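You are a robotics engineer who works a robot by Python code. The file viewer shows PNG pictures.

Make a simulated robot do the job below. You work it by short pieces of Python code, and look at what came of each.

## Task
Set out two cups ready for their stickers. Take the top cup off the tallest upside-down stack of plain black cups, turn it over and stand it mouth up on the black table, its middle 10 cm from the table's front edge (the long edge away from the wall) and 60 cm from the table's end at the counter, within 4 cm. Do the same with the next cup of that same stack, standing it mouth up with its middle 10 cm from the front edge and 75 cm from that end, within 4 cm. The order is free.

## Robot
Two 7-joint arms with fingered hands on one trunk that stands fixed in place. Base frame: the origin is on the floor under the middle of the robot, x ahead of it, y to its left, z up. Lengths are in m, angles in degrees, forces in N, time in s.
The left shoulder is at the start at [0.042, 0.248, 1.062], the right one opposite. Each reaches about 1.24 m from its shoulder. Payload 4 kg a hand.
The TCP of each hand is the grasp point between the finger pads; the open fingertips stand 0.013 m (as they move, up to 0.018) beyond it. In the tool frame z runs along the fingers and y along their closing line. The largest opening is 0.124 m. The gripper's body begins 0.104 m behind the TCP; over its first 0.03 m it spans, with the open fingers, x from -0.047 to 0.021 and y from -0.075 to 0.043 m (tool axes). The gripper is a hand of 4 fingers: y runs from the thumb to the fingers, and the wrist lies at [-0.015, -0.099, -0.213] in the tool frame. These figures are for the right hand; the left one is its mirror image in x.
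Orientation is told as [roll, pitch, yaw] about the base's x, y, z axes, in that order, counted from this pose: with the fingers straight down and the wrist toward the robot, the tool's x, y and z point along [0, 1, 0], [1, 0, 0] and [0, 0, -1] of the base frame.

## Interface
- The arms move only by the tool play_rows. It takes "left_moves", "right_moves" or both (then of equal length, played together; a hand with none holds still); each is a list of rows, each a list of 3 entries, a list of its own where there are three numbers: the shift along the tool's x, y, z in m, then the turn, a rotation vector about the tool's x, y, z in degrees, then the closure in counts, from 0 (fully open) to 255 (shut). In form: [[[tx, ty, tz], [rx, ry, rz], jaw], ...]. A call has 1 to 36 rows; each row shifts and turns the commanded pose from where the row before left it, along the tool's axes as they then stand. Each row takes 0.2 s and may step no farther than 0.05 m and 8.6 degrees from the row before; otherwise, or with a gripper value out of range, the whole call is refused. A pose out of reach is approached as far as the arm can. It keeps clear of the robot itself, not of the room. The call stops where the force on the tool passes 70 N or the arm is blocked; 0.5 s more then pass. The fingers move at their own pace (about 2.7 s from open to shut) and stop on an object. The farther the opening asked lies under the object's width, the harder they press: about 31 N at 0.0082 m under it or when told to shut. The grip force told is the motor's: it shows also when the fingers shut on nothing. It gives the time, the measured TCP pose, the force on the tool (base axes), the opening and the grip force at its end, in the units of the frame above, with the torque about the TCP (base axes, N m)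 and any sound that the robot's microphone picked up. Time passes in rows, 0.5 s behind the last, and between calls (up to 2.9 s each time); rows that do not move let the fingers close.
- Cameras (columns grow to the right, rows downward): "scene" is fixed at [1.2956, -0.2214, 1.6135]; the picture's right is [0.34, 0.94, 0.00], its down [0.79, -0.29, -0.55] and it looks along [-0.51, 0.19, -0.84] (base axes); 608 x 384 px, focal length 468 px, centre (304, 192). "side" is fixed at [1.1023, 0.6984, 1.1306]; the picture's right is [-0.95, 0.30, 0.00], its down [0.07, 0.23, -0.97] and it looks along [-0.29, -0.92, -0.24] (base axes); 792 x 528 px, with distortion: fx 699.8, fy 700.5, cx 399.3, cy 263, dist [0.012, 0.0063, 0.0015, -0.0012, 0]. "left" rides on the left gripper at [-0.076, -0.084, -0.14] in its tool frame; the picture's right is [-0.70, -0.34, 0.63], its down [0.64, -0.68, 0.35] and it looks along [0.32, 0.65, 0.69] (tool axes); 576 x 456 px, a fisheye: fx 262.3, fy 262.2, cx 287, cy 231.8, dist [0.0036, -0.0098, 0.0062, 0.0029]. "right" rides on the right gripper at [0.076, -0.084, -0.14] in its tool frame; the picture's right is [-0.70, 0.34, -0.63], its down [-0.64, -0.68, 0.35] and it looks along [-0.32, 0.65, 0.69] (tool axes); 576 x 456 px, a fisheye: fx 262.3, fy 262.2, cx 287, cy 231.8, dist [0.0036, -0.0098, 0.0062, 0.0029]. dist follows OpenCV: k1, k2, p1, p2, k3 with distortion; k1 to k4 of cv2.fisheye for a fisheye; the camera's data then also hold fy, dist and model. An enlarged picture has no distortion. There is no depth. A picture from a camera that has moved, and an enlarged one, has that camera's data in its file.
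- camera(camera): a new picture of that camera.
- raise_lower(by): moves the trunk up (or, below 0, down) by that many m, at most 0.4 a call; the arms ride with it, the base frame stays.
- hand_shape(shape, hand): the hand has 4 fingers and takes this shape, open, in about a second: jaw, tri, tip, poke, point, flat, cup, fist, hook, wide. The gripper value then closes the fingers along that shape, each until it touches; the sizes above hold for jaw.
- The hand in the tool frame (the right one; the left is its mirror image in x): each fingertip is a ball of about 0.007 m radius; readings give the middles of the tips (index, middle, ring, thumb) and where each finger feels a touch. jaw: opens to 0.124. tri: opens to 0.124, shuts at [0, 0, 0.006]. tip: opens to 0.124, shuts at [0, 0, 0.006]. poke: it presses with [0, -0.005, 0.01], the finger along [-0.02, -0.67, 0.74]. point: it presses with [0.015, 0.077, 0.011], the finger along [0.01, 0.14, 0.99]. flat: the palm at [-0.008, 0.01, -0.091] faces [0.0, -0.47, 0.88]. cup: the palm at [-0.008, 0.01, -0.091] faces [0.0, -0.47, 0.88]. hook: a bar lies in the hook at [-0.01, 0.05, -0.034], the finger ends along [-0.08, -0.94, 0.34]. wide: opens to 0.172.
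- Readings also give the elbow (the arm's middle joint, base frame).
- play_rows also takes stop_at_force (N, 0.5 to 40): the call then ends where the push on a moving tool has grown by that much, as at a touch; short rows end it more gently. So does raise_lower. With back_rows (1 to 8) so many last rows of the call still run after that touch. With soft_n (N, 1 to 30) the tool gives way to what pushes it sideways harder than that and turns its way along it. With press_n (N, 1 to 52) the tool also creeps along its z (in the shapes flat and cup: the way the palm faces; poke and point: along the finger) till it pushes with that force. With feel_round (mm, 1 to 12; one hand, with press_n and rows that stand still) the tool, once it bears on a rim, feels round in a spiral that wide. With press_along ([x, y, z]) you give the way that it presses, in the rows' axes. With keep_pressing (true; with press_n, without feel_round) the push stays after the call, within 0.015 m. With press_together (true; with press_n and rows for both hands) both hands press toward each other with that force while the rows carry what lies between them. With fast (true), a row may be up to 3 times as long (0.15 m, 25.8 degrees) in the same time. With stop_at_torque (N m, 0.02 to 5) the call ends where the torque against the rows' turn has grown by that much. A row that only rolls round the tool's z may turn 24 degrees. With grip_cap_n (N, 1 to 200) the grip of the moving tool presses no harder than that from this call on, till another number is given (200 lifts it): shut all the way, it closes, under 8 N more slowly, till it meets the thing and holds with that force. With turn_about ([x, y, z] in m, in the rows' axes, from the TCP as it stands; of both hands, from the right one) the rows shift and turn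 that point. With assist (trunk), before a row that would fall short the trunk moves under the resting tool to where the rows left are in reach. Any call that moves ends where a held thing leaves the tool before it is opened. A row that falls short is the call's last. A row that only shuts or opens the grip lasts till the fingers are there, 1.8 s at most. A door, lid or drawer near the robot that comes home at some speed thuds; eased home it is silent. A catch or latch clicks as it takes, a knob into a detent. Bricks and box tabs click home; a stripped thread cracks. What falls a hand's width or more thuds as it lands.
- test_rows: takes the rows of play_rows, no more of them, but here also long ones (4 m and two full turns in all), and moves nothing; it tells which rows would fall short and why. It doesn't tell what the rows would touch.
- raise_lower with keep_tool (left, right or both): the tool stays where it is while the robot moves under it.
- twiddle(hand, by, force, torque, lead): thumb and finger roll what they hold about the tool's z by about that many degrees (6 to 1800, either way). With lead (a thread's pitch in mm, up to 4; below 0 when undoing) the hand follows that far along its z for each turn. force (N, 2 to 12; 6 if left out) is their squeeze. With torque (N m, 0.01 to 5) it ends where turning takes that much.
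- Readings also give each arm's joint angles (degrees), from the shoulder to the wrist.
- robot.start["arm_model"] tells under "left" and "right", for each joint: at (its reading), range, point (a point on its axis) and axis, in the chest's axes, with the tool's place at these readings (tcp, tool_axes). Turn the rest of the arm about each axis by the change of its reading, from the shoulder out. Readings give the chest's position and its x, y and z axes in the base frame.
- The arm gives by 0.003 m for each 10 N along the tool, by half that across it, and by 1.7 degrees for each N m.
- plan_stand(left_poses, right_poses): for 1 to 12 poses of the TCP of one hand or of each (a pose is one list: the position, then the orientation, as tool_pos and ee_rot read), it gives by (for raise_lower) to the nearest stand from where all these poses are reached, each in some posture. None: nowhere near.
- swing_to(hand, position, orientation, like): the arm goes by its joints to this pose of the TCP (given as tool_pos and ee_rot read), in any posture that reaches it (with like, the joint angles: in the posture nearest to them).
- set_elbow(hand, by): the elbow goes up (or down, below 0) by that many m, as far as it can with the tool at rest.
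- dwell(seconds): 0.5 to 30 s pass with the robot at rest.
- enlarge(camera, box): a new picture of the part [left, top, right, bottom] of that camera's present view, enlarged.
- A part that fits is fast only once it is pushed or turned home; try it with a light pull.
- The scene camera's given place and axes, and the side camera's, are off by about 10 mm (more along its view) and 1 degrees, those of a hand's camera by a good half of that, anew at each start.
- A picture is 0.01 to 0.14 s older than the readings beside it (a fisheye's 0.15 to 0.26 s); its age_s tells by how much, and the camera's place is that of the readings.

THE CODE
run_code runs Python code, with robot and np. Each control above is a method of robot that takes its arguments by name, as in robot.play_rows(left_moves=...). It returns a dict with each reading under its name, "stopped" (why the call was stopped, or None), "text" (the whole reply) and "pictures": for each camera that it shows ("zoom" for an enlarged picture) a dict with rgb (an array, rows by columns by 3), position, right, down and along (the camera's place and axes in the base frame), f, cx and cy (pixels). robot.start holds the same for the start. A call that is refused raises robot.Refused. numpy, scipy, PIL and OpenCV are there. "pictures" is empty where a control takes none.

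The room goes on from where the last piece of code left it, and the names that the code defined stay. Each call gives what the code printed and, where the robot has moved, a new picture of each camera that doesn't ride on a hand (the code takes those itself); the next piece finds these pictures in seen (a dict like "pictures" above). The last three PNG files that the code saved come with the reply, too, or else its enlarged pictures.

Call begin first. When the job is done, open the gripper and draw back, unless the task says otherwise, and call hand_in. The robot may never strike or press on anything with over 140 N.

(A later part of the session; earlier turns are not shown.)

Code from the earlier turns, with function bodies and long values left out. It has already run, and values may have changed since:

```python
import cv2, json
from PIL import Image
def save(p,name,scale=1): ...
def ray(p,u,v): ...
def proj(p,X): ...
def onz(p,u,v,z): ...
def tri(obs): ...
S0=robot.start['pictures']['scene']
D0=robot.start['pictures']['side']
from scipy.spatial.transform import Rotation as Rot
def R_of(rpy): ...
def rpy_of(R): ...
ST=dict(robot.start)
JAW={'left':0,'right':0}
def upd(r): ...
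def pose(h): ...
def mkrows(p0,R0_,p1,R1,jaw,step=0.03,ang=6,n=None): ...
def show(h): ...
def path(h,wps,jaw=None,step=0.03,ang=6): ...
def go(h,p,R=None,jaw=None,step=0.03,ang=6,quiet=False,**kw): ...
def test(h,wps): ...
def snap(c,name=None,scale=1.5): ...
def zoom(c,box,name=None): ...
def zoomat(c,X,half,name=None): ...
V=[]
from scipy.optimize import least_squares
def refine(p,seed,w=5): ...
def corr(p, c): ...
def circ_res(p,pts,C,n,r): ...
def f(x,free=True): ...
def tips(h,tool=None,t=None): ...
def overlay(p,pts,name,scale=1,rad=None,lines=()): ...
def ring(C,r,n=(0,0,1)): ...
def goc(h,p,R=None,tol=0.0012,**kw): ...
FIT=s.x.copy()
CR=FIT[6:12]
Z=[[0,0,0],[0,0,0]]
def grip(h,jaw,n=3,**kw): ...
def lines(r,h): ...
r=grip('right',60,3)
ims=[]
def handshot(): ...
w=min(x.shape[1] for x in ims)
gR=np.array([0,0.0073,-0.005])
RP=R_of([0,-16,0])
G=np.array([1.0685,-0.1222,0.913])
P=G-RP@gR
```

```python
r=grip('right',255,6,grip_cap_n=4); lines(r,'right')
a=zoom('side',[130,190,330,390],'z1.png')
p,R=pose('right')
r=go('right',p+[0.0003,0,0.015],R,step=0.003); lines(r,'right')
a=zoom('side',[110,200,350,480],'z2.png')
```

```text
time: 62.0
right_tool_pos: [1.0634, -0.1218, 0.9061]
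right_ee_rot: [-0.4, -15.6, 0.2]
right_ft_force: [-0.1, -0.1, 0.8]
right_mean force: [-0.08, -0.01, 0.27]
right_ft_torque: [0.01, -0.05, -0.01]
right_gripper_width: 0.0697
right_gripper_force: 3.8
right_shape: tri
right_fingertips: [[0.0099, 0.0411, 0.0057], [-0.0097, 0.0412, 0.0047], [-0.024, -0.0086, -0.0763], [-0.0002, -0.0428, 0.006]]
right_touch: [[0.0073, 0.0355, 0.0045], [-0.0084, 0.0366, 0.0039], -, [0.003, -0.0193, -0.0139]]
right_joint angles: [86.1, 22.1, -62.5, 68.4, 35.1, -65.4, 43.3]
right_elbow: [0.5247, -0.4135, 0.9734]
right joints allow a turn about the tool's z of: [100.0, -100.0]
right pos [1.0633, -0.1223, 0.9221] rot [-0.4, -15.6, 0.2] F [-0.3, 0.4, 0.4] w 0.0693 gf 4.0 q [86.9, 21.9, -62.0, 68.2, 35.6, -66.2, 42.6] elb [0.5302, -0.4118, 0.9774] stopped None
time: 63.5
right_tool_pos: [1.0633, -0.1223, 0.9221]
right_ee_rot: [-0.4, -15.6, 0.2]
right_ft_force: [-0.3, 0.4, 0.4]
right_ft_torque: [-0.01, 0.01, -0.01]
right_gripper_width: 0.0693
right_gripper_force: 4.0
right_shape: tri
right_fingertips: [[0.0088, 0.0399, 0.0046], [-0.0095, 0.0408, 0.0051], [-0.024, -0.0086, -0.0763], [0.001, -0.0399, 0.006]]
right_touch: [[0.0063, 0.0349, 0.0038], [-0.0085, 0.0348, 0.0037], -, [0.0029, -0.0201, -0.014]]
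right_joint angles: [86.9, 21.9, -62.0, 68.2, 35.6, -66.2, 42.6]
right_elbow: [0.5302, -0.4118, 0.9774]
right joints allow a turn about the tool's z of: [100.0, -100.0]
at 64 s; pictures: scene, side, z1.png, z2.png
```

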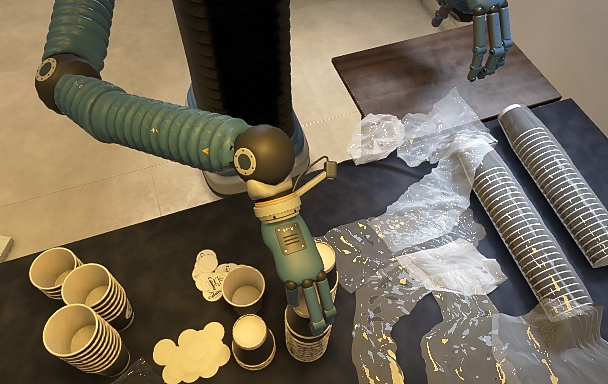

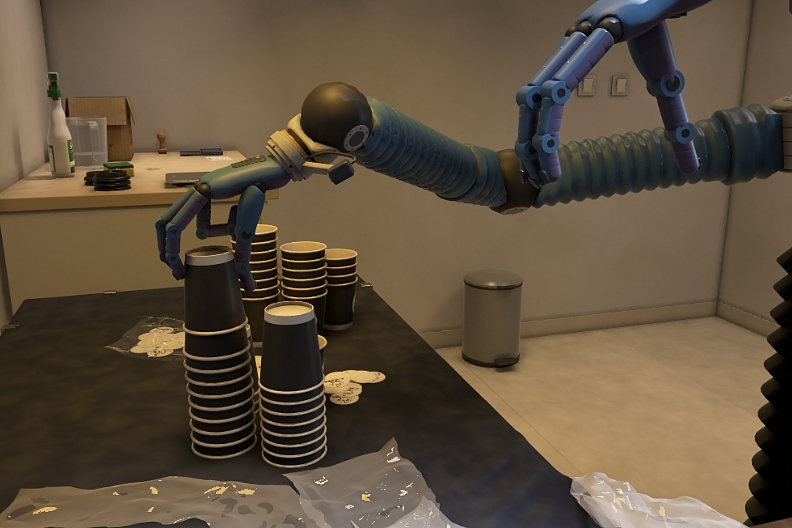

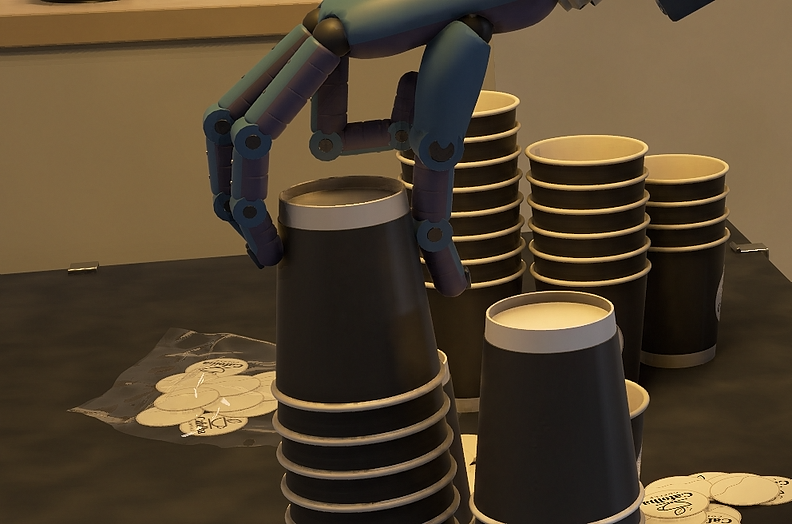

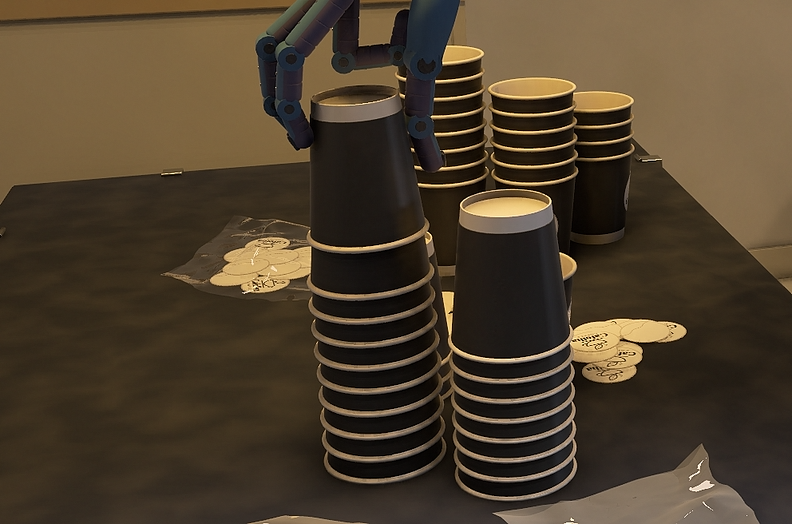

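```python
p,R=pose('right')
r=go('right',p+[0,0,0.11],R,step=0.008); lines(r,'right')
a=zoom('side',[110,130,350,360],'z1.png'); A1=a; A1['tool']=pose('right')
B1=zoom('right',[150,160,400,410],'z2.png')
```

```text
right pos [1.0621, -0.1233, 1.0326] rot [-0.4, -15.6, 0.1] F [0.6, 0.7, -1.2] w 0.0669 gf 3.9 q [93.8, 20.3, -59.6, 65.6, 39.6, -71.6, 38.5] elb [0.5405, -0.3997, 1.0332] stopped None
time: 66.7
right_tool_pos: [1.0621, -0.1233, 1.0326]
right_ee_rot: [-0.4, -15.6, 0.1]
right_ft_force: [0.6, 0.7, -1.2]
right_ft_torque: [0.01, -0.01, 0.03]
right_gripper_width: 0.0669
right_gripper_force: 3.9
right_shape: tri
right_fingertips: [[0.0088, 0.0399, 0.0046], [-0.0095, 0.0408, 0.0051], [-0.024, -0.0086, -0.0763], [0.0002, -0.0409, 0.0058]]
right_touch: [[0.0074, 0.0341, 0.0038], [-0.008, 0.0354, 0.0038], -, [0.0027, -0.0198, -0.0146]]
right_joint angles: [93.8, 20.3, -59.6, 65.6, 39.6, -71.6, 38.5]
right_elbow: [0.5405, -0.3997, 1.0332]
right joints allow a turn about the tool's z of: [90.0, -90.0]
at 67 s; pictures: scene, side, z1.png, z2.png
```

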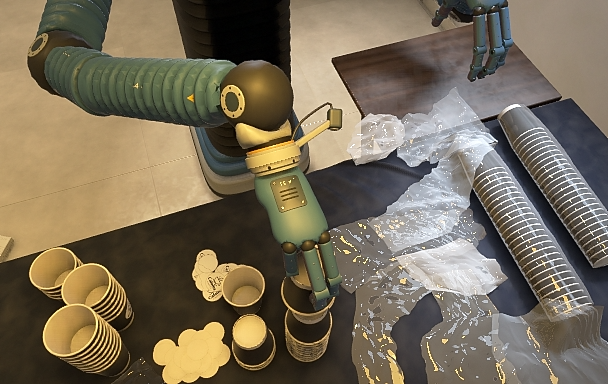

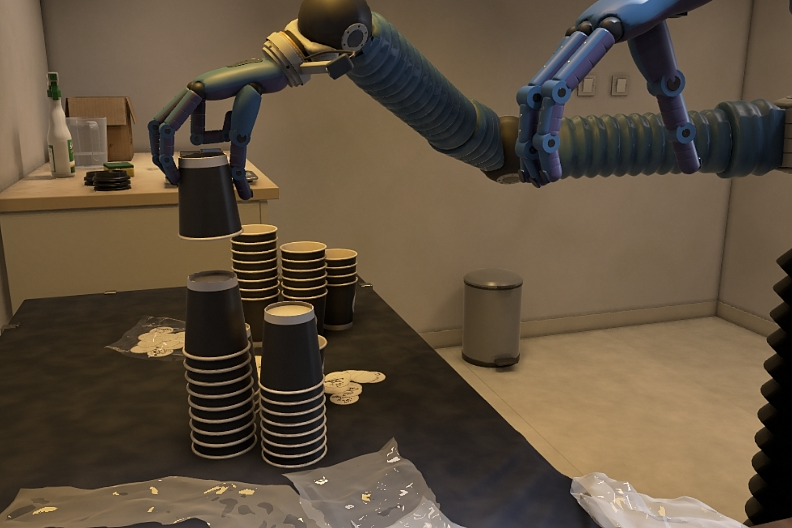

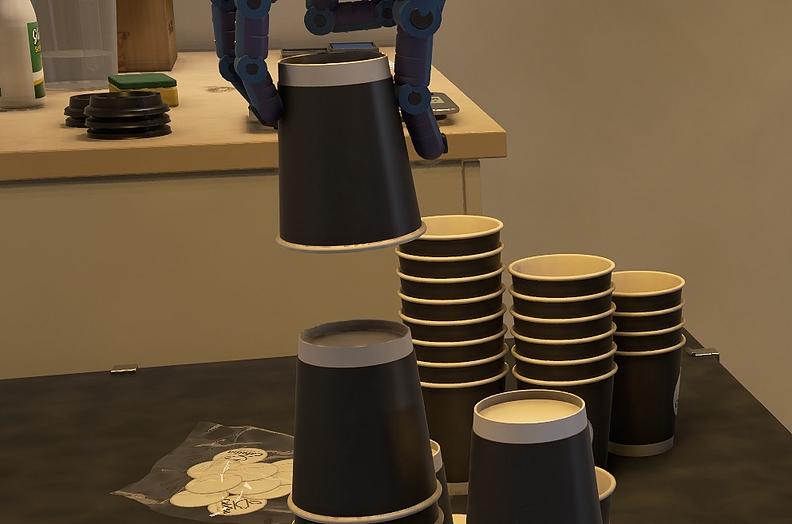

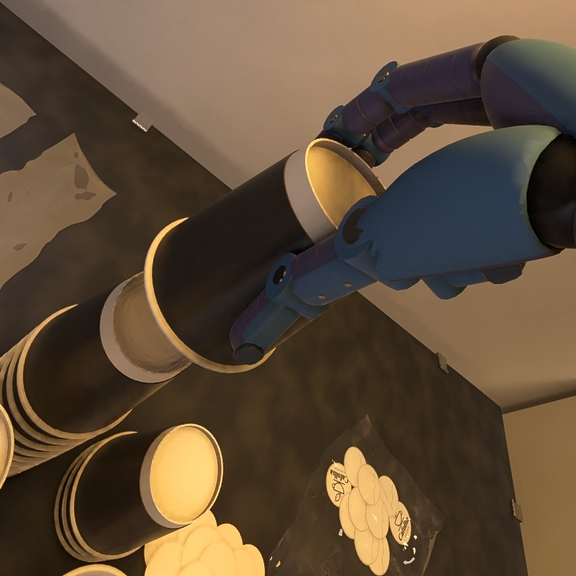

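```python
rimpts={1:[(36,305),(52,245),(95,203),(62,395),(120,447),(185,461),(250,441)],
2:[(43,260),(60,195),(110,143),(160,118),(55,325),(110,382),(175,400),(240,383)],
3:[(7,300),(30,225),(75,188),(25,372),(80,428),(145,446),(205,427)],
4:[(3,300),(30,265),(10,435),(60,490),(135,514),(200,492)]}
s=least_squares(lambda x:np.concatenate([circ_res(corr(V[i][0],CR),p,x[:3],np.array([0,0,1.]),x[3]) for i,p in rimpts.items()])/0.001,[1.067,-0.122,0.845,0.038],x_scale=0.01,loss='soft_l1')
print('rim',s.x,np.sqrt(np.mean(s.fun**2)),'H',FIT[2]-s.x[2])
def ony(p,u,v,y):
    o,d=ray(p,u,v); return o+d*(y-o[1])/d[1]
t=ony(A1,334,62,-0.123); m=ony(A1,351,235,-0.123); print(t,m,np.linalg.norm(t-m),np.linalg.norm(ony(A1,276,240,-0.123)-ony(A1,426,228,-0.123)),np.linalg.norm(ony(A1,279,66,-0.123)-ony(A1,388,58,-0.123)))
RBASE=0.0283; RRIM=s.x[3]; HC=FIT[2]-s.x[2]
def fitcup(views,C0,a0):
    # views: (pic, basepts, rimpts); C = base centre, a = base->mouth
    a0=np.array(a0,float); e1=np.cross(a0,[0.3,0.5,0.1]); e1/=np.linalg.norm(e1); e2=np.cross(a0,e1)
    def un(x):
        a=a0+x[3]*e1+x[4]*e2; return x[:3],a/np.linalg.norm(a)
    def pd(p,pts,L):
        q=proj(p,L); out=[]
        for w in pts:
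            w=np.array(w,float); d=q[1:]-q[:-1]; t=np.clip(((w-q[:-1])*d).sum(1)/(d*d).sum(1),0,1); e=w-(q[:-1]+t[:,None]*d); i=np.argmin((e*e).sum(1))
            out.append(np.linalg.norm(e[i])*np.sign(d[i,0]*e[i,1]-d[i,1]*e[i,0]))
        return out
    def res(x):
        C,a=un(x); o=[]
        for p,bp,rp in views: o+=pd(p,bp,ring(C,RBASE,a))+pd(p,rp,ring(C+HC*a,RRIM,a))
        return np.array(o+list((x[:3]-C0)/0.01)+list(x[3:]/0.3))
    s=least_squares(res,np.r_[C0,0,0],x_scale=0.01,loss='soft_l1'); print('rms px',np.sqrt(np.mean(s.fun**2)))
    return un(s.x)
p,R=pose('right')
C,ax=fitcup([(corr(B1,CR),[(305,155),(312,143),(325,138),(350,147),(375,172),(383,186),(312,185),(335,212)],[(186,219),(160,236),(148,275),(158,315),(190,352),(230,368),(265,360)])],p+R@np.array([0,0.0134,-0.026]),[0,0,-1])
print(C,ax); cR=R.T@(C-p); aR=R.T@ax; print('in tool',cR,aR,np.degrees(np.arcsin(aR[:2])))
overlay(corr(B1,CR),[],'z1.png',1.4,None,[ring(C,RBASE,ax),ring(C+HC*ax,RRIM,ax)])
overlay(A1,tips('right'),'z2.png',1.4,0.007,[ring(C,RBASE,ax),ring(C+HC*ax,RRIM,ax)])
```

```text
rim [ 1.0675 -0.1224  0.8461  0.0389] 0.6470200670806172 H 0.0893401803494881
[ 1.0735 -0.123   1.0543] [ 1.0709 -0.123   0.9671] 0.08722687634103783 0.07378392995012978 0.052123847209243505
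rms px 1.8551230573015662
[ 1.0764 -0.126   1.0596] [-0.071  -0.0022 -0.9975]
in tool [-0.0029  0.0211 -0.0222] [ 0.0045 -0.3367  0.9416] [  0.2554 -19.6738]
at 67 s; pictures: z1.png, z2.png
```

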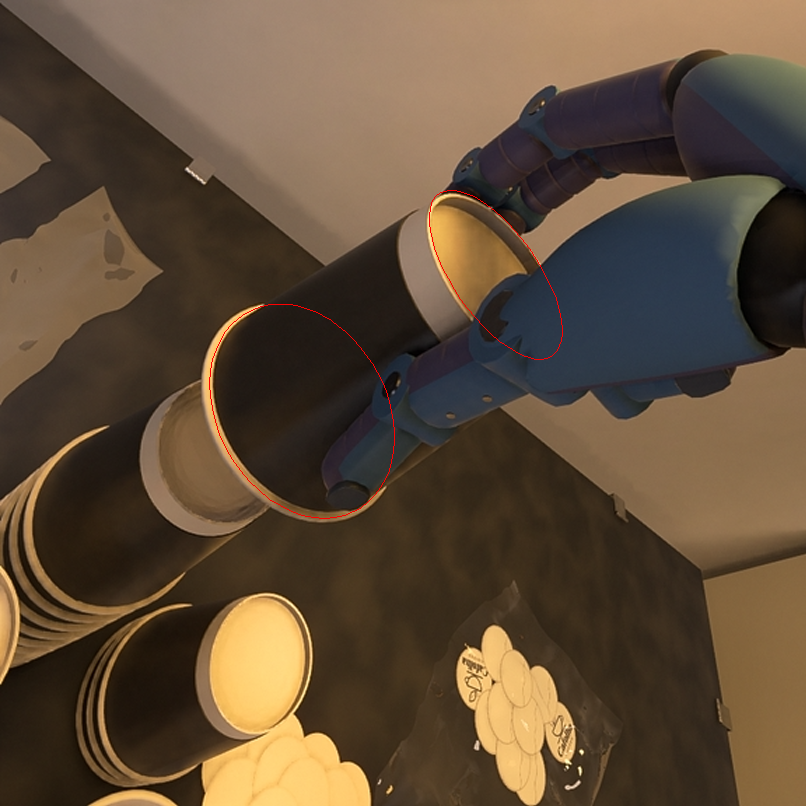

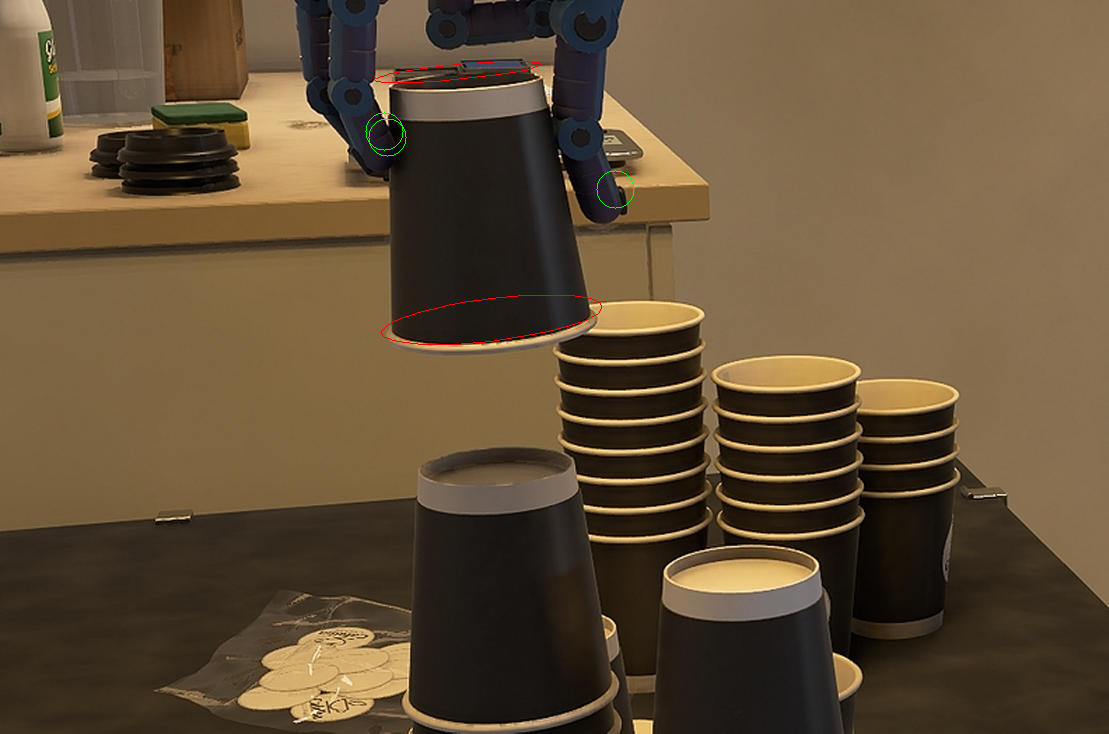

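```python
def Rx(d): return Rot.from_euler('x',d,degrees=True).as_matrix()
def Mcup(z,beta):
    z=np.array(z,float); b=np.radians(beta); y=np.array([np.cos(b),0,-np.sin(b)]); return np.stack([np.cross(y,z),y,z],1)
aR=np.array([0,-np.sin(np.radians(17.3)),np.cos(np.radians(17.3))]); cR=np.array([0.0005,0.008,-0.0053])-0.0205*aR
H0=np.array([0.80,-0.10,1.04]); U=np.array([0,1.,0])
RH=Mcup(U,55)@Rx(-17.3); PH=H0-RH@cR; print(PH,rpy_of(RH))
THL=24
LH=Mcup(-U,0)@Rx(-THL)
LW=H0+U*0.22
print(rpy_of(LH))
test('left',[(LW,LH),(H0+U*0.07,LH),(H0+U*0.12,LH),([0.80,-0.1,0.95],[0,-THL,-25]),([0.80,-0.295,0.9],[0,-THL,-25]),([0.80,-0.295,0.76],[0,-THL,-25])])
test('right',[([0.95,-0.15,1.07],pose('right')[1]),(PH,RH),(PH-U*0.1,RH)])
```

```text
[ 0.7961 -0.0721  1.0447] [ 66.9893  51.4527 -28.503 ]
[-90.   0.  24.]
every row is in reach
left fingertips at the last pose, as now bent (base frame): [[0.854, -0.331, 0.786], [0.861, -0.315, 0.786], [0.867, -0.299, 0.791], [0.742, -0.269, 0.734]]
every row is in reach
right fingertips at the last pose, as now bent (base frame): [[0.827, -0.179, 1.014], [0.812, -0.179, 1.003], [0.759, -0.242, 1.052], [0.775, -0.154, 1.072]]
at 67 s; pictures: scene, side
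```

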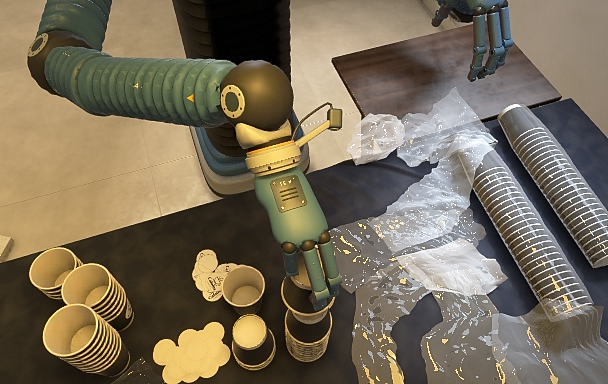

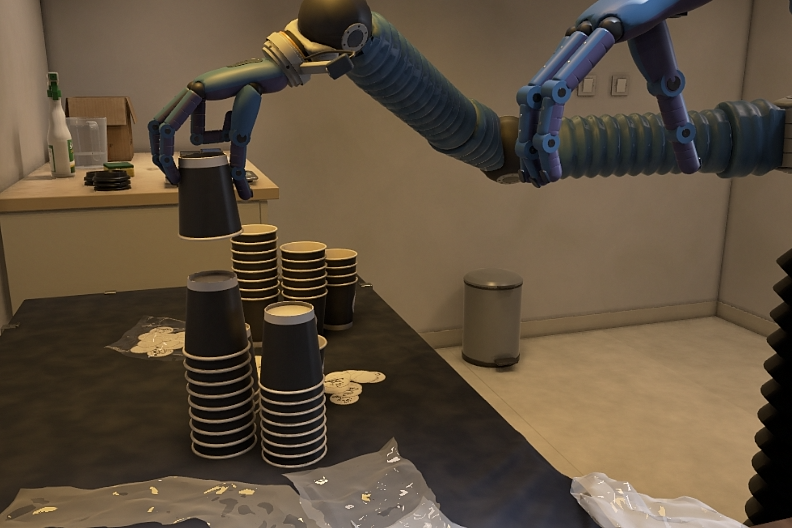

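```python
go('right',[0.95,-0.13,1.07],None,step=0.02)
r=goc('right',PH,RH,step=0.02,ang=4); lines(r,'right')
upd(robot.hand_shape(shape='tri',hand='left')); JAW['left']=0
goc('left',LW,LH,step=0.02,ang=5)
B2=zoom('right',[150,160,400,410],'z1.png')
Lp=snap('left','l.png')
```

```text
right pos [0.9499, -0.1314, 1.0691] rot [-0.2, -16.0, 0.1] F [-0.6, 1.1, 0.4] w 0.0662 gf 4.5 q [92.5, 28.7, -58.3, 86.8, 40.7, -82.7, 46.1] elb [0.5122, -0.47, 1.0326] stopped None
right pos [0.7954, -0.0722, 1.0439] rot [67.3, 51.1, -27.8] F [0.1, -0.1, -0.3] w 0.0642 gf 3.7 q [64.0, 27.9, -25.8, 107.3, 65.1, -89.3, 127.8] elb [0.4438, -0.4792, 0.8205] stopped None
time: 76.0
right_tool_pos: [0.7954, -0.0722, 1.0439]
right_ee_rot: [67.3, 51.1, -27.8]
right_ft_force: [0.1, -0.1, -0.3]
right_ft_torque: [-0.02, -0.02, 0.03]
right_gripper_width: 0.0642
right_gripper_force: 3.7
right_shape: tri
right_fingertips: [[0.0075, 0.0389, 0.0049], [-0.0089, 0.0398, 0.0049], [-0.024, -0.0086, -0.0763], [0.0002, -0.0398, 0.006]]
right_touch: [[0.0061, 0.034, 0.0045], [-0.0084, 0.0349, 0.0046], -, [0.0029, -0.0187, -0.0134]]
right_joint angles: [64.0, 27.9, -25.8, 107.3, 65.1, -89.3, 127.8]
right_elbow: [0.4438, -0.4792, 0.8205]
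right joints allow a turn about the tool's z of: [60.0, -90.0]
left pos [0.7931, 0.1694, 1.0572] rot [-56.5, -4.8, 15.4] F [-0.4, -0.3, 1.1] w 0.1236 gf 0.0 q [57.5, 33.6, -17.9, 114.5, 51.0, -75.0, 74.9] elb [0.3967, 0.5274, 0.7956] stopped stopped in row 14 (left hand): the arm was blocked (forearm on something outside); the commanded pose is now the measured one
at 81 s; pictures: scene, side, z1.png, l.png
```

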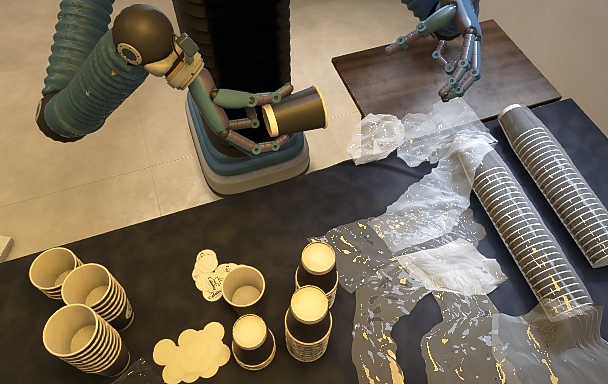

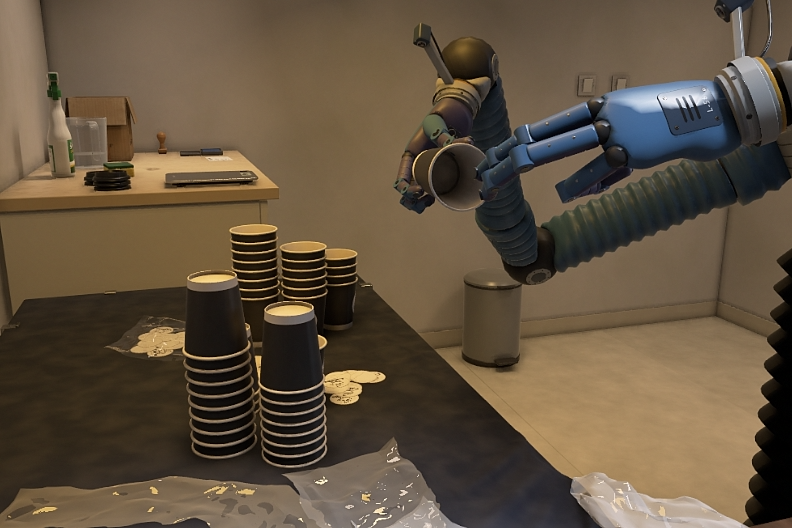

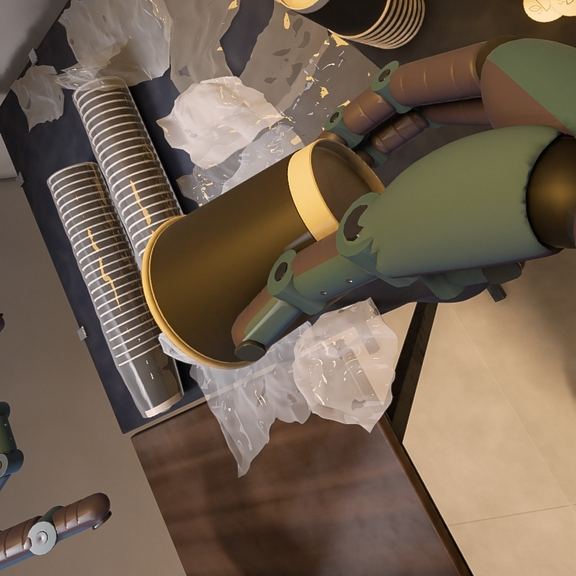

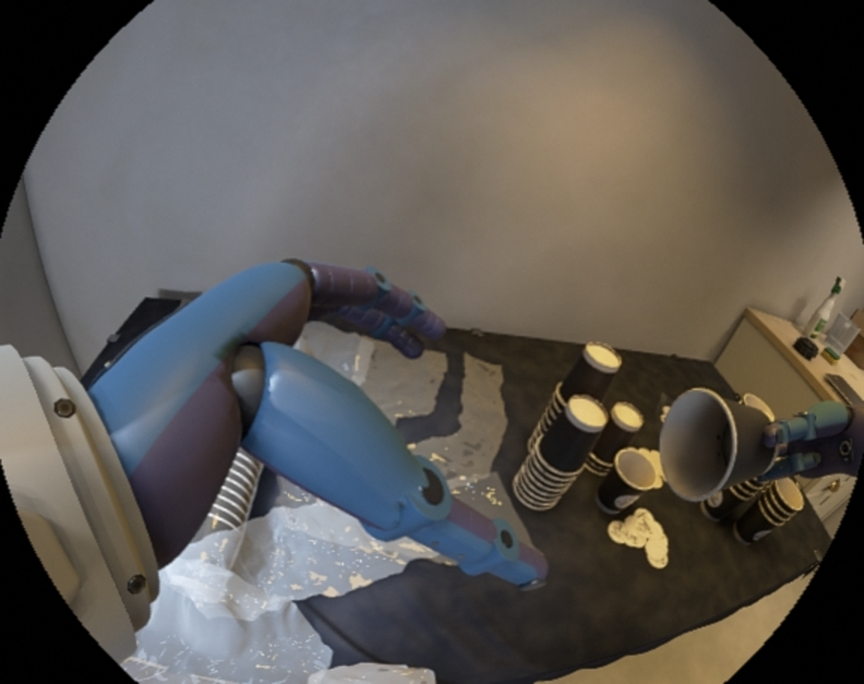

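```python
r=upd(robot.set_elbow(hand='left',by=0.12)); print(r['text'])
r=upd(robot.raise_lower(by=0.14)); print(r['text'])
s1=snap('scene')
d=np.abs(s1['rgb'].astype(int)-S0['rgb'].astype(int)).sum(2)
Image.fromarray(np.clip(d*2,0,255).astype(np.uint8)).resize((1216,768)).save('z1.png')
```

```text
time: 82.4
left_tool_pos: [0.7931, 0.1698, 1.0575]
left_ee_rot: [-56.5, -4.6, 15.5]
left_ft_force: [-1.0, -0.5, 0.0]
left_ft_torque: [-0.03, 0.03, -0.03]
left_gripper_width: 0.1236
left_gripper_force: 0.0
left_shape: tri
left_fingertips: [[-0.0094, 0.0686, 0.0049], [0.0094, 0.069, 0.0059], [0.0241, -0.0114, -0.067], [0.0002, -0.068, 0.0011]]
left_joint angles: [68.7, 49.4, -38.6, 114.4, 57.2, -59.4, 87.1]
left_elbow: [0.3641, 0.6276, 0.9111]
right_tool_pos: [0.7954, -0.0704, 1.0433]
right_ee_rot: [67.3, 51.1, -28.0]
right_ft_force: [-0.1, -0.1, 0.3]
right_ft_torque: [0.0, -0.03, -0.01]
right_gripper_width: 0.0641
right_gripper_force: 4.1
right_shape: tri
right_fingertips: [[0.0077, 0.0402, 0.005], [-0.0089, 0.0398, 0.0049], [-0.024, -0.0086, -0.0763], [0.0002, -0.0398, 0.006]]
right_touch: [[0.0065, 0.0339, 0.0043], [-0.0088, 0.0353, 0.0037], -, [0.0032, -0.0182, -0.0137]]
right_joint angles: [64.0, 27.9, -25.8, 107.2, 65.1, -89.3, 127.7]
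right_elbow: [0.4438, -0.4792, 0.8205]
trunk travel left (down, up): [-0.225, 0.253]
chest position: [0.0089, 0.0015, 1.0659]
chest axes: [[0.9874, 0.0, -0.1584], [-0.0001, 1.0, -0.0009], [0.1584, 0.0009, 0.9874]]
stops so far: 1
time: 84.6
left_tool_pos: [0.7931, 0.1689, 1.1958]
left_ee_rot: [-56.6, -4.4, 15.4]
left_ft_force: [-0.2, 0.7, -0.4]
left_ft_torque: [0.02, 0.0, -0.04]
left_gripper_width: 0.1236
left_gripper_force: 0.2
left_shape: tri
left_fingertips: [[-0.0094, 0.0686, 0.0049], [0.0094, 0.069, 0.0059], [0.0241, -0.0114, -0.067], [0.0002, -0.068, 0.0011]]
left_joint angles: [54.4, 39.1, -26.1, 111.0, 53.8, -67.3, 77.8]
left_elbow: [0.3641, 0.5646, 0.9793]
right_tool_pos: [0.7971, -0.0711, 1.1813]
right_ee_rot: [67.2, 51.4, -28.0]
right_ft_force: [0.9, -0.5, -0.1]
right_ft_torque: [0.0, 0.01, 0.03]
right_gripper_width: 0.0629
right_gripper_force: 4.1
right_shape: tri
right_fingertips: [[0.0099, 0.0392, 0.0054], [-0.0089, 0.0398, 0.0049], [-0.024, -0.0086, -0.0763], [0.001, -0.0395, 0.0064]]
right_touch: [[0.0068, 0.0338, 0.0037], [-0.0078, 0.0347, 0.0044], -, [0.0037, -0.0175, -0.0138]]
right_joint angles: [55.7, 22.8, -21.6, 103.5, 61.0, -92.5, 123.1]
right_elbow: [0.4271, -0.4372, 0.949]
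trunk travel left (down, up): [-0.365, 0.113]
chest position: [-0.0165, 0.0001, 1.2072]
chest axes: [[0.9993, 0.0, -0.0377], [-0.0001, 1.0, -0.0008], [0.0377, 0.0008, 0.9993]]
stops so far: 1
at 85 s; pictures: scene, side, z1.png
```

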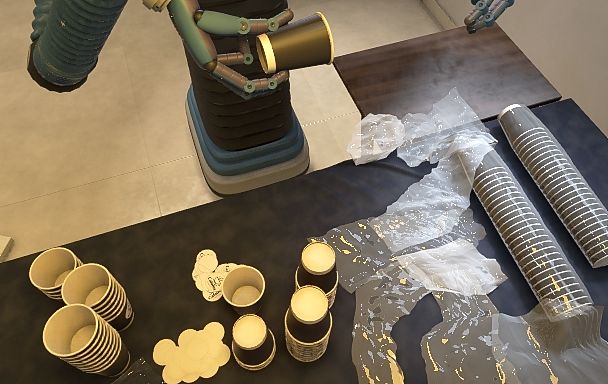

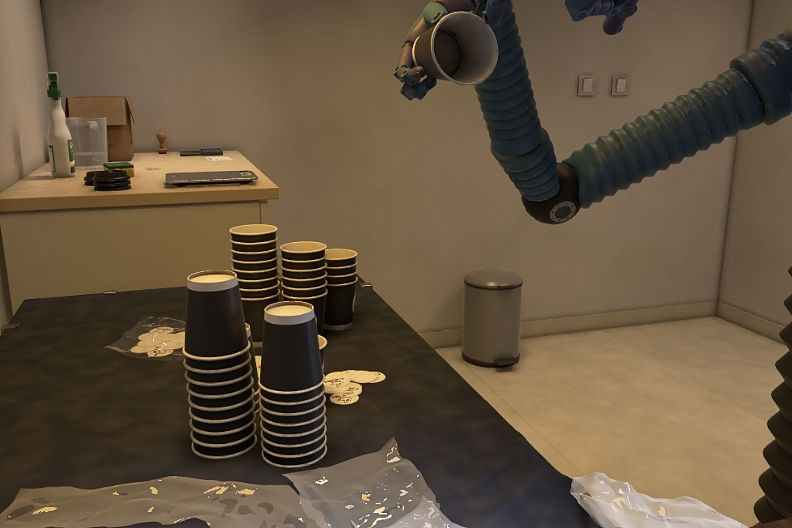

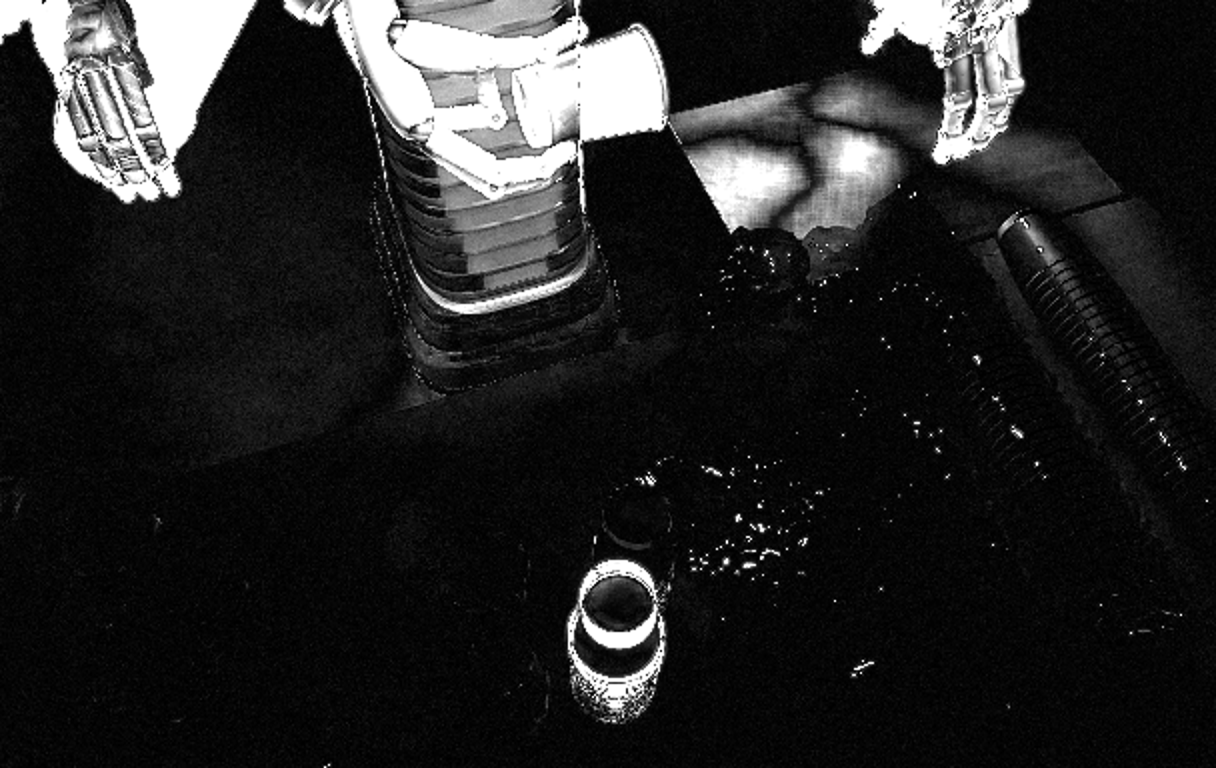

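```python
def gog(h,p,R,zmin=0.89,chunk=4,step=0.02,ang=5,**kw):
    rows=path(h,[(p,R)],None,step,ang)
    while rows:
        r=upd(getattr(robot,'play_rows')(**{h+'_moves':rows[:chunk]},**kw)); rows=rows[chunk:]
        e=ST[h+'_elbow']; print('  elbow',e,r['stopped'] or '')
        if r['stopped']: break
        if e[2]<zmin:
            upd(robot.set_elbow(hand=h,by=min(0.08,zmin+0.04-e[2]))); print('   raised',ST[h+'_elbow'])
    show(h); return r
H0=np.array([0.82,-0.10,1.14]); PH=H0-RH@cR; LW=H0+U*0.20
goc('right',PH,RH,step=0.015,ang=4)
gog('left',LW,LH)
B2=zoom('right',[150,160,400,410],'z1.png')
Lp=snap('left','l.png')
print(ST['right_touch'],ST['right_gripper_width'])
```

```text
right pos [0.8165, -0.0731, 1.1463] rot [66.8, 51.8, -28.8] F [0.3, 0.4, 0.2] w 0.0649 gf 4.2 q [53.8, 22.5, -22.1, 100.9, 59.9, -90.0, 120.7] elb [0.4215, -0.435, 0.9354] stopped None
  elbow [0.3417, 0.5107, 0.8925] 
  elbow [0.3148, 0.4366, 0.8244] 
   raised [0.323, 0.5315, 0.8995]
left pos [0.819, 0.0992, 1.1429] rot [-90.1, -0.1, 24.2] F [-0.7, -0.1, 0.5] w 0.1236 gf 0.1 q [42.4, 35.4, -31.9, 111.5, 26.8, -35.3, 115.5] elb [0.323, 0.5315, 0.8995] stopped None
[[0.0067, 0.0337, 0.0042], [-0.0076, 0.0342, 0.0037], None, [0.0034, -0.0195, -0.0136]] 0.0649
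at 92 s; pictures: scene, side, z1.png, l.png
```

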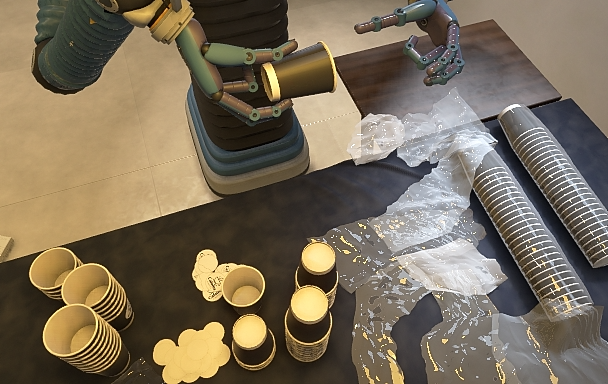

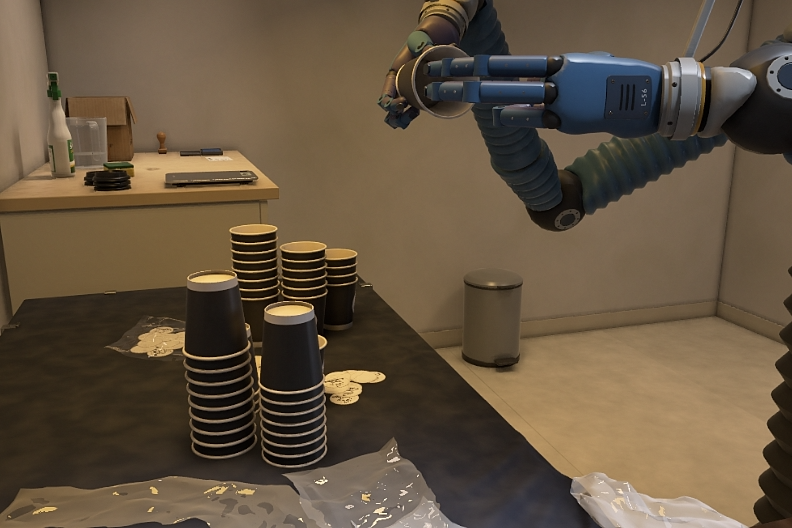

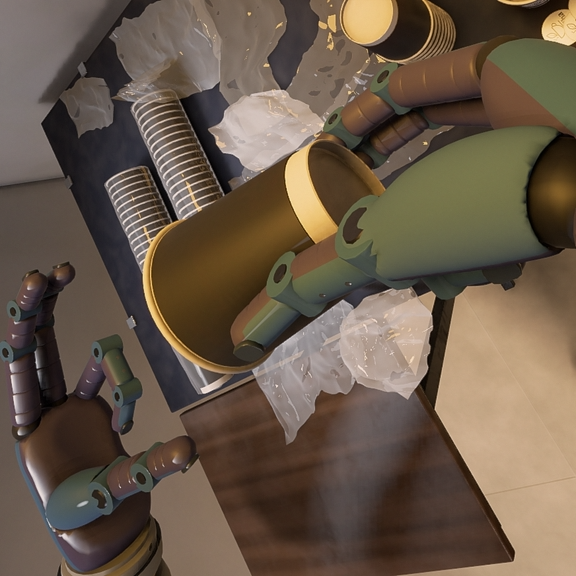

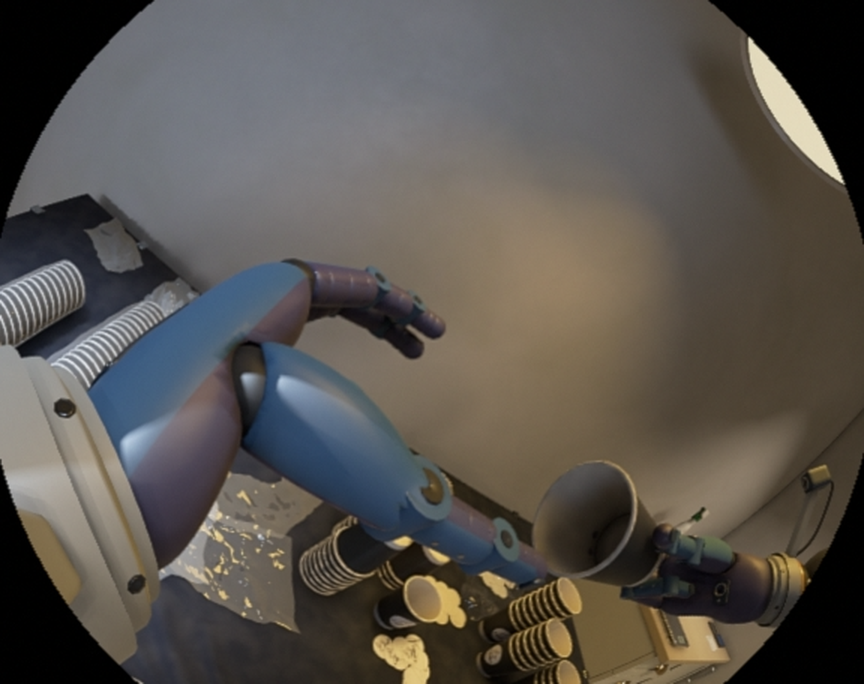

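```python
def cupR():
    p,R=pose('right'); return p+R@cR,R@aR
def cuplines(C,a): return [ring(C,RBASE,a),ring(C+HC*a,RRIM,a)]
C,ax=cupR(); print(C,ax)
TT=np.vstack([tips('right'),tips('left')])
sz=zoom('scene',[220,0,480,140]); overlay(sz,TT,'z1.png',2,0.007,cuplines(C,ax))
overlay(corr(B2,CR),TT,'z2.png',1.5,0.007,cuplines(C,ax))
lz=zoom('left',[300,240,520,456]); overlay(lz,TT,'z3.png',1.5,0.007,cuplines(C,ax))
```

```text
[ 0.8196 -0.0996  1.1412] [0.0009 1.     0.0011]
at 92 s; pictures: z1.png, z2.png, z3.png
```

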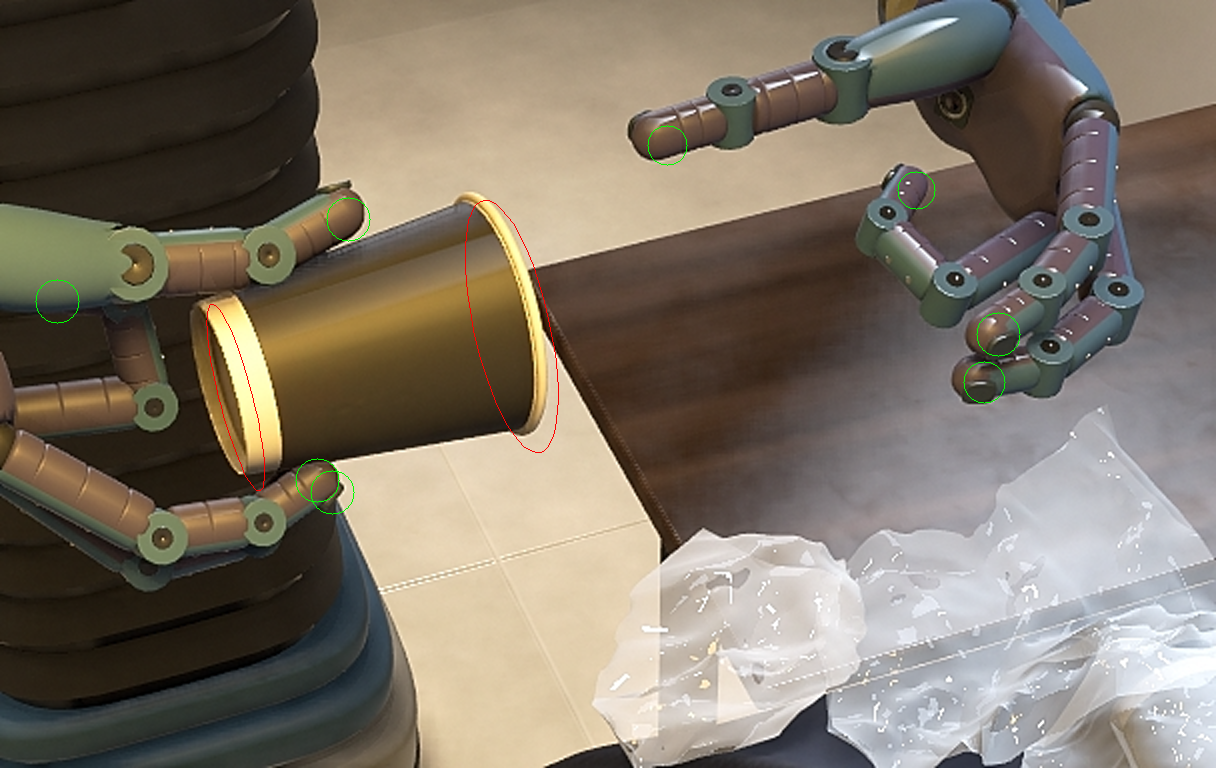

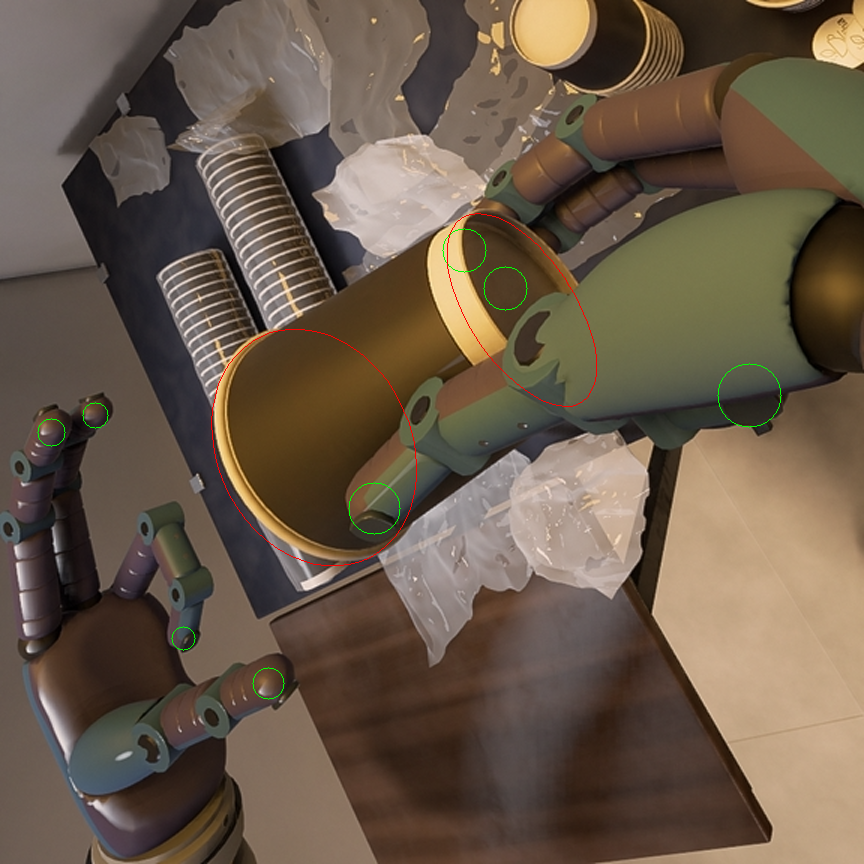

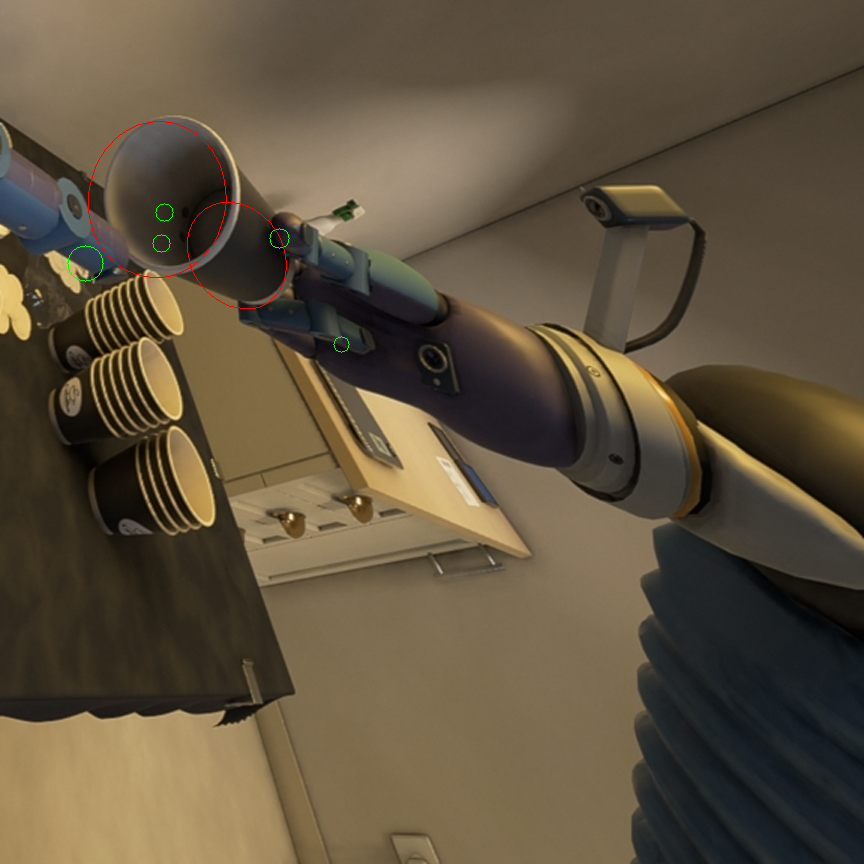

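```python
def pd(p,pts,L):
    q=proj(p,L); out=[]; d=q[1:]-q[:-1]
    for w in pts:
        w=np.array(w,float); t=np.clip(((w-q[:-1])*d).sum(1)/(d*d).sum(1),0,1); e=w-(q[:-1]+t[:,None]*d); i=np.argmin((e*e).sum(1))
        out.append(np.linalg.norm(e[i])*np.sign(d[i,0]*e[i,1]-d[i,1]*e[i,0]))
    return np.array(out)
def wcorr(p,c):
    q=dict(p); q['tool']=(np.zeros(3),np.eye(3)); return corr(q,c)
A=lambda l,k:(np.array(l,float)+.5)/k-.5
sb=A([(193,310),(194,345),(207,400),(228,450),(243,473),(207,303),(228,350),(243,410),(248,460)],2); sr=A([(468,198),(495,220),(522,275),(538,345),(541,400),(530,430)],2)
rb=A([(467,218),(462,240),(470,280),(495,325),(480,212),(510,220),(550,252),(575,285)],1.5); rr=A([(262,333),(235,355),(220,410),(232,470),(270,525),(320,553),(360,556)],1.5)
lb=A([(255,305),(280,292),(293,265)],1.5); lr=A([(175,118),(215,138),(237,190),(225,245),(190,268),(160,274),(120,245),(105,195),(130,135)],1.5)
tR,tL=tips('right'),tips('left'); pR,RR_=pose('right')
def jres(x):
    C=x[:3]; a=np.array([x[3],1,x[4]]); a/=np.linalg.norm(a); r0,r1,H=x[5:8]; cs,cl,cr=x[8:14],x[14:20],x[20:26]
    Lb,Lr=ring(C,r0,a),ring(C+H*a,r1,a)
    S_,L_,R_,Lf=wcorr(sz,cs),corr(lz,cl),corr(B2,cr),corr(Lp,cl)
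    o=[pd(S_,sb,Lb),pd(S_,sr,Lr),pd(R_,rb,Lb)/1.5,pd(R_,rr,Lr)/1.5,pd(L_,lb,Lb)/2,pd(L_,lr,Lr)/1.5]
    o.append((proj(S_,np.array([tR[3],tR[0],tL[3],tL[0],tL[1],tL[2]]))-A([(343,210),(322,482),(650,137),(987,333),(973,380),(910,185)],2)).ravel()/2)
    o.append((proj(R_,np.array([tL[0],tL[1],tL[2],tL[3],tR[3]]))-A([(54,426),(96,411),(184,637),(270,678),(372,505)],1.5)).ravel()/3)
    o.append((proj(L_,np.array([tL[3],tR[3]]))-A([(108,256),(290,228)],1.5)).ravel()/3)
    o.append((proj(Lf,np.array([tL[0],tL[1],tL[3]]))-A([(432,325),(411,346),(532,568)],1.5)).ravel()/1.5)
    for t in ST['right_touch']:
        if t is not None:
            X=pR+RR_@np.array(t)-C; s_=X@a; o.append([(np.linalg.norm(X-s_*a)-(r0+(r1-0.0017-r0)*s_/H))/0.001])
    o+= [cs[:3]/0.012,cs[3:]/0.015,cl[:3]/0.007,cl[3:]/0.009,(cr[:3]-CR[:3])/0.003,(cr[3:]-CR[3:])/0.005,[(r0-0.0275)/0.001,(r1-0.038)/0.0015,(H-0.089)/0.002]]
    return np.concatenate(o)
s=least_squares(jres,np.r_[C,0,0,0.0275,0.038,0.089,np.zeros(12),CR],x_scale=0.01,loss='soft_l1'); x=s.x
print(x[:8],'\n',x[8:14],x[14:20],x[20:26],np.sqrt(np.mean(s.fun**2)))
C=x[:3]; ax=np.array([x[3],1,x[4]]); ax/=np.linalg.norm(ax); RBASE,RRIM,HC=x[5:8]; CS,CL,CR2=x[8:14],x[14:20],x[20:26]
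print('mouth',C+HC*ax,'tool',RR_.T@(C-pR),RR_.T@ax)
overlay(wcorr(sz,CS),TT,'z1.png',2,0.007,cuplines(C,ax)); overlay(corr(B2,CR2),TT,'z2.png',1.5,0.007,cuplines(C,ax)); overlay(corr(lz,CL),TT,'z3.png',1.5,0.007,cuplines(C,ax))
```

```text
[ 0.819  -0.1013  1.1406 -0.0006  0.0063  0.0262  0.038   0.0886] 
 [-0.0019 -0.0068  0.0009  0.0155 -0.0105 -0.002 ] [ 0.0073 -0.0001 -0.0037  0.0007 -0.0039  0.0022] [-0.0002 -0.0109 -0.0087  0.0023  0.0063  0.0041] 0.7349316307158444
mouth [ 0.8189 -0.0127  1.1412] tool [-0.0003  0.0147 -0.0264] [ 0.0018 -0.3022  0.9532]
at 92 s; pictures: z1.png, z2.png, z3.png
```

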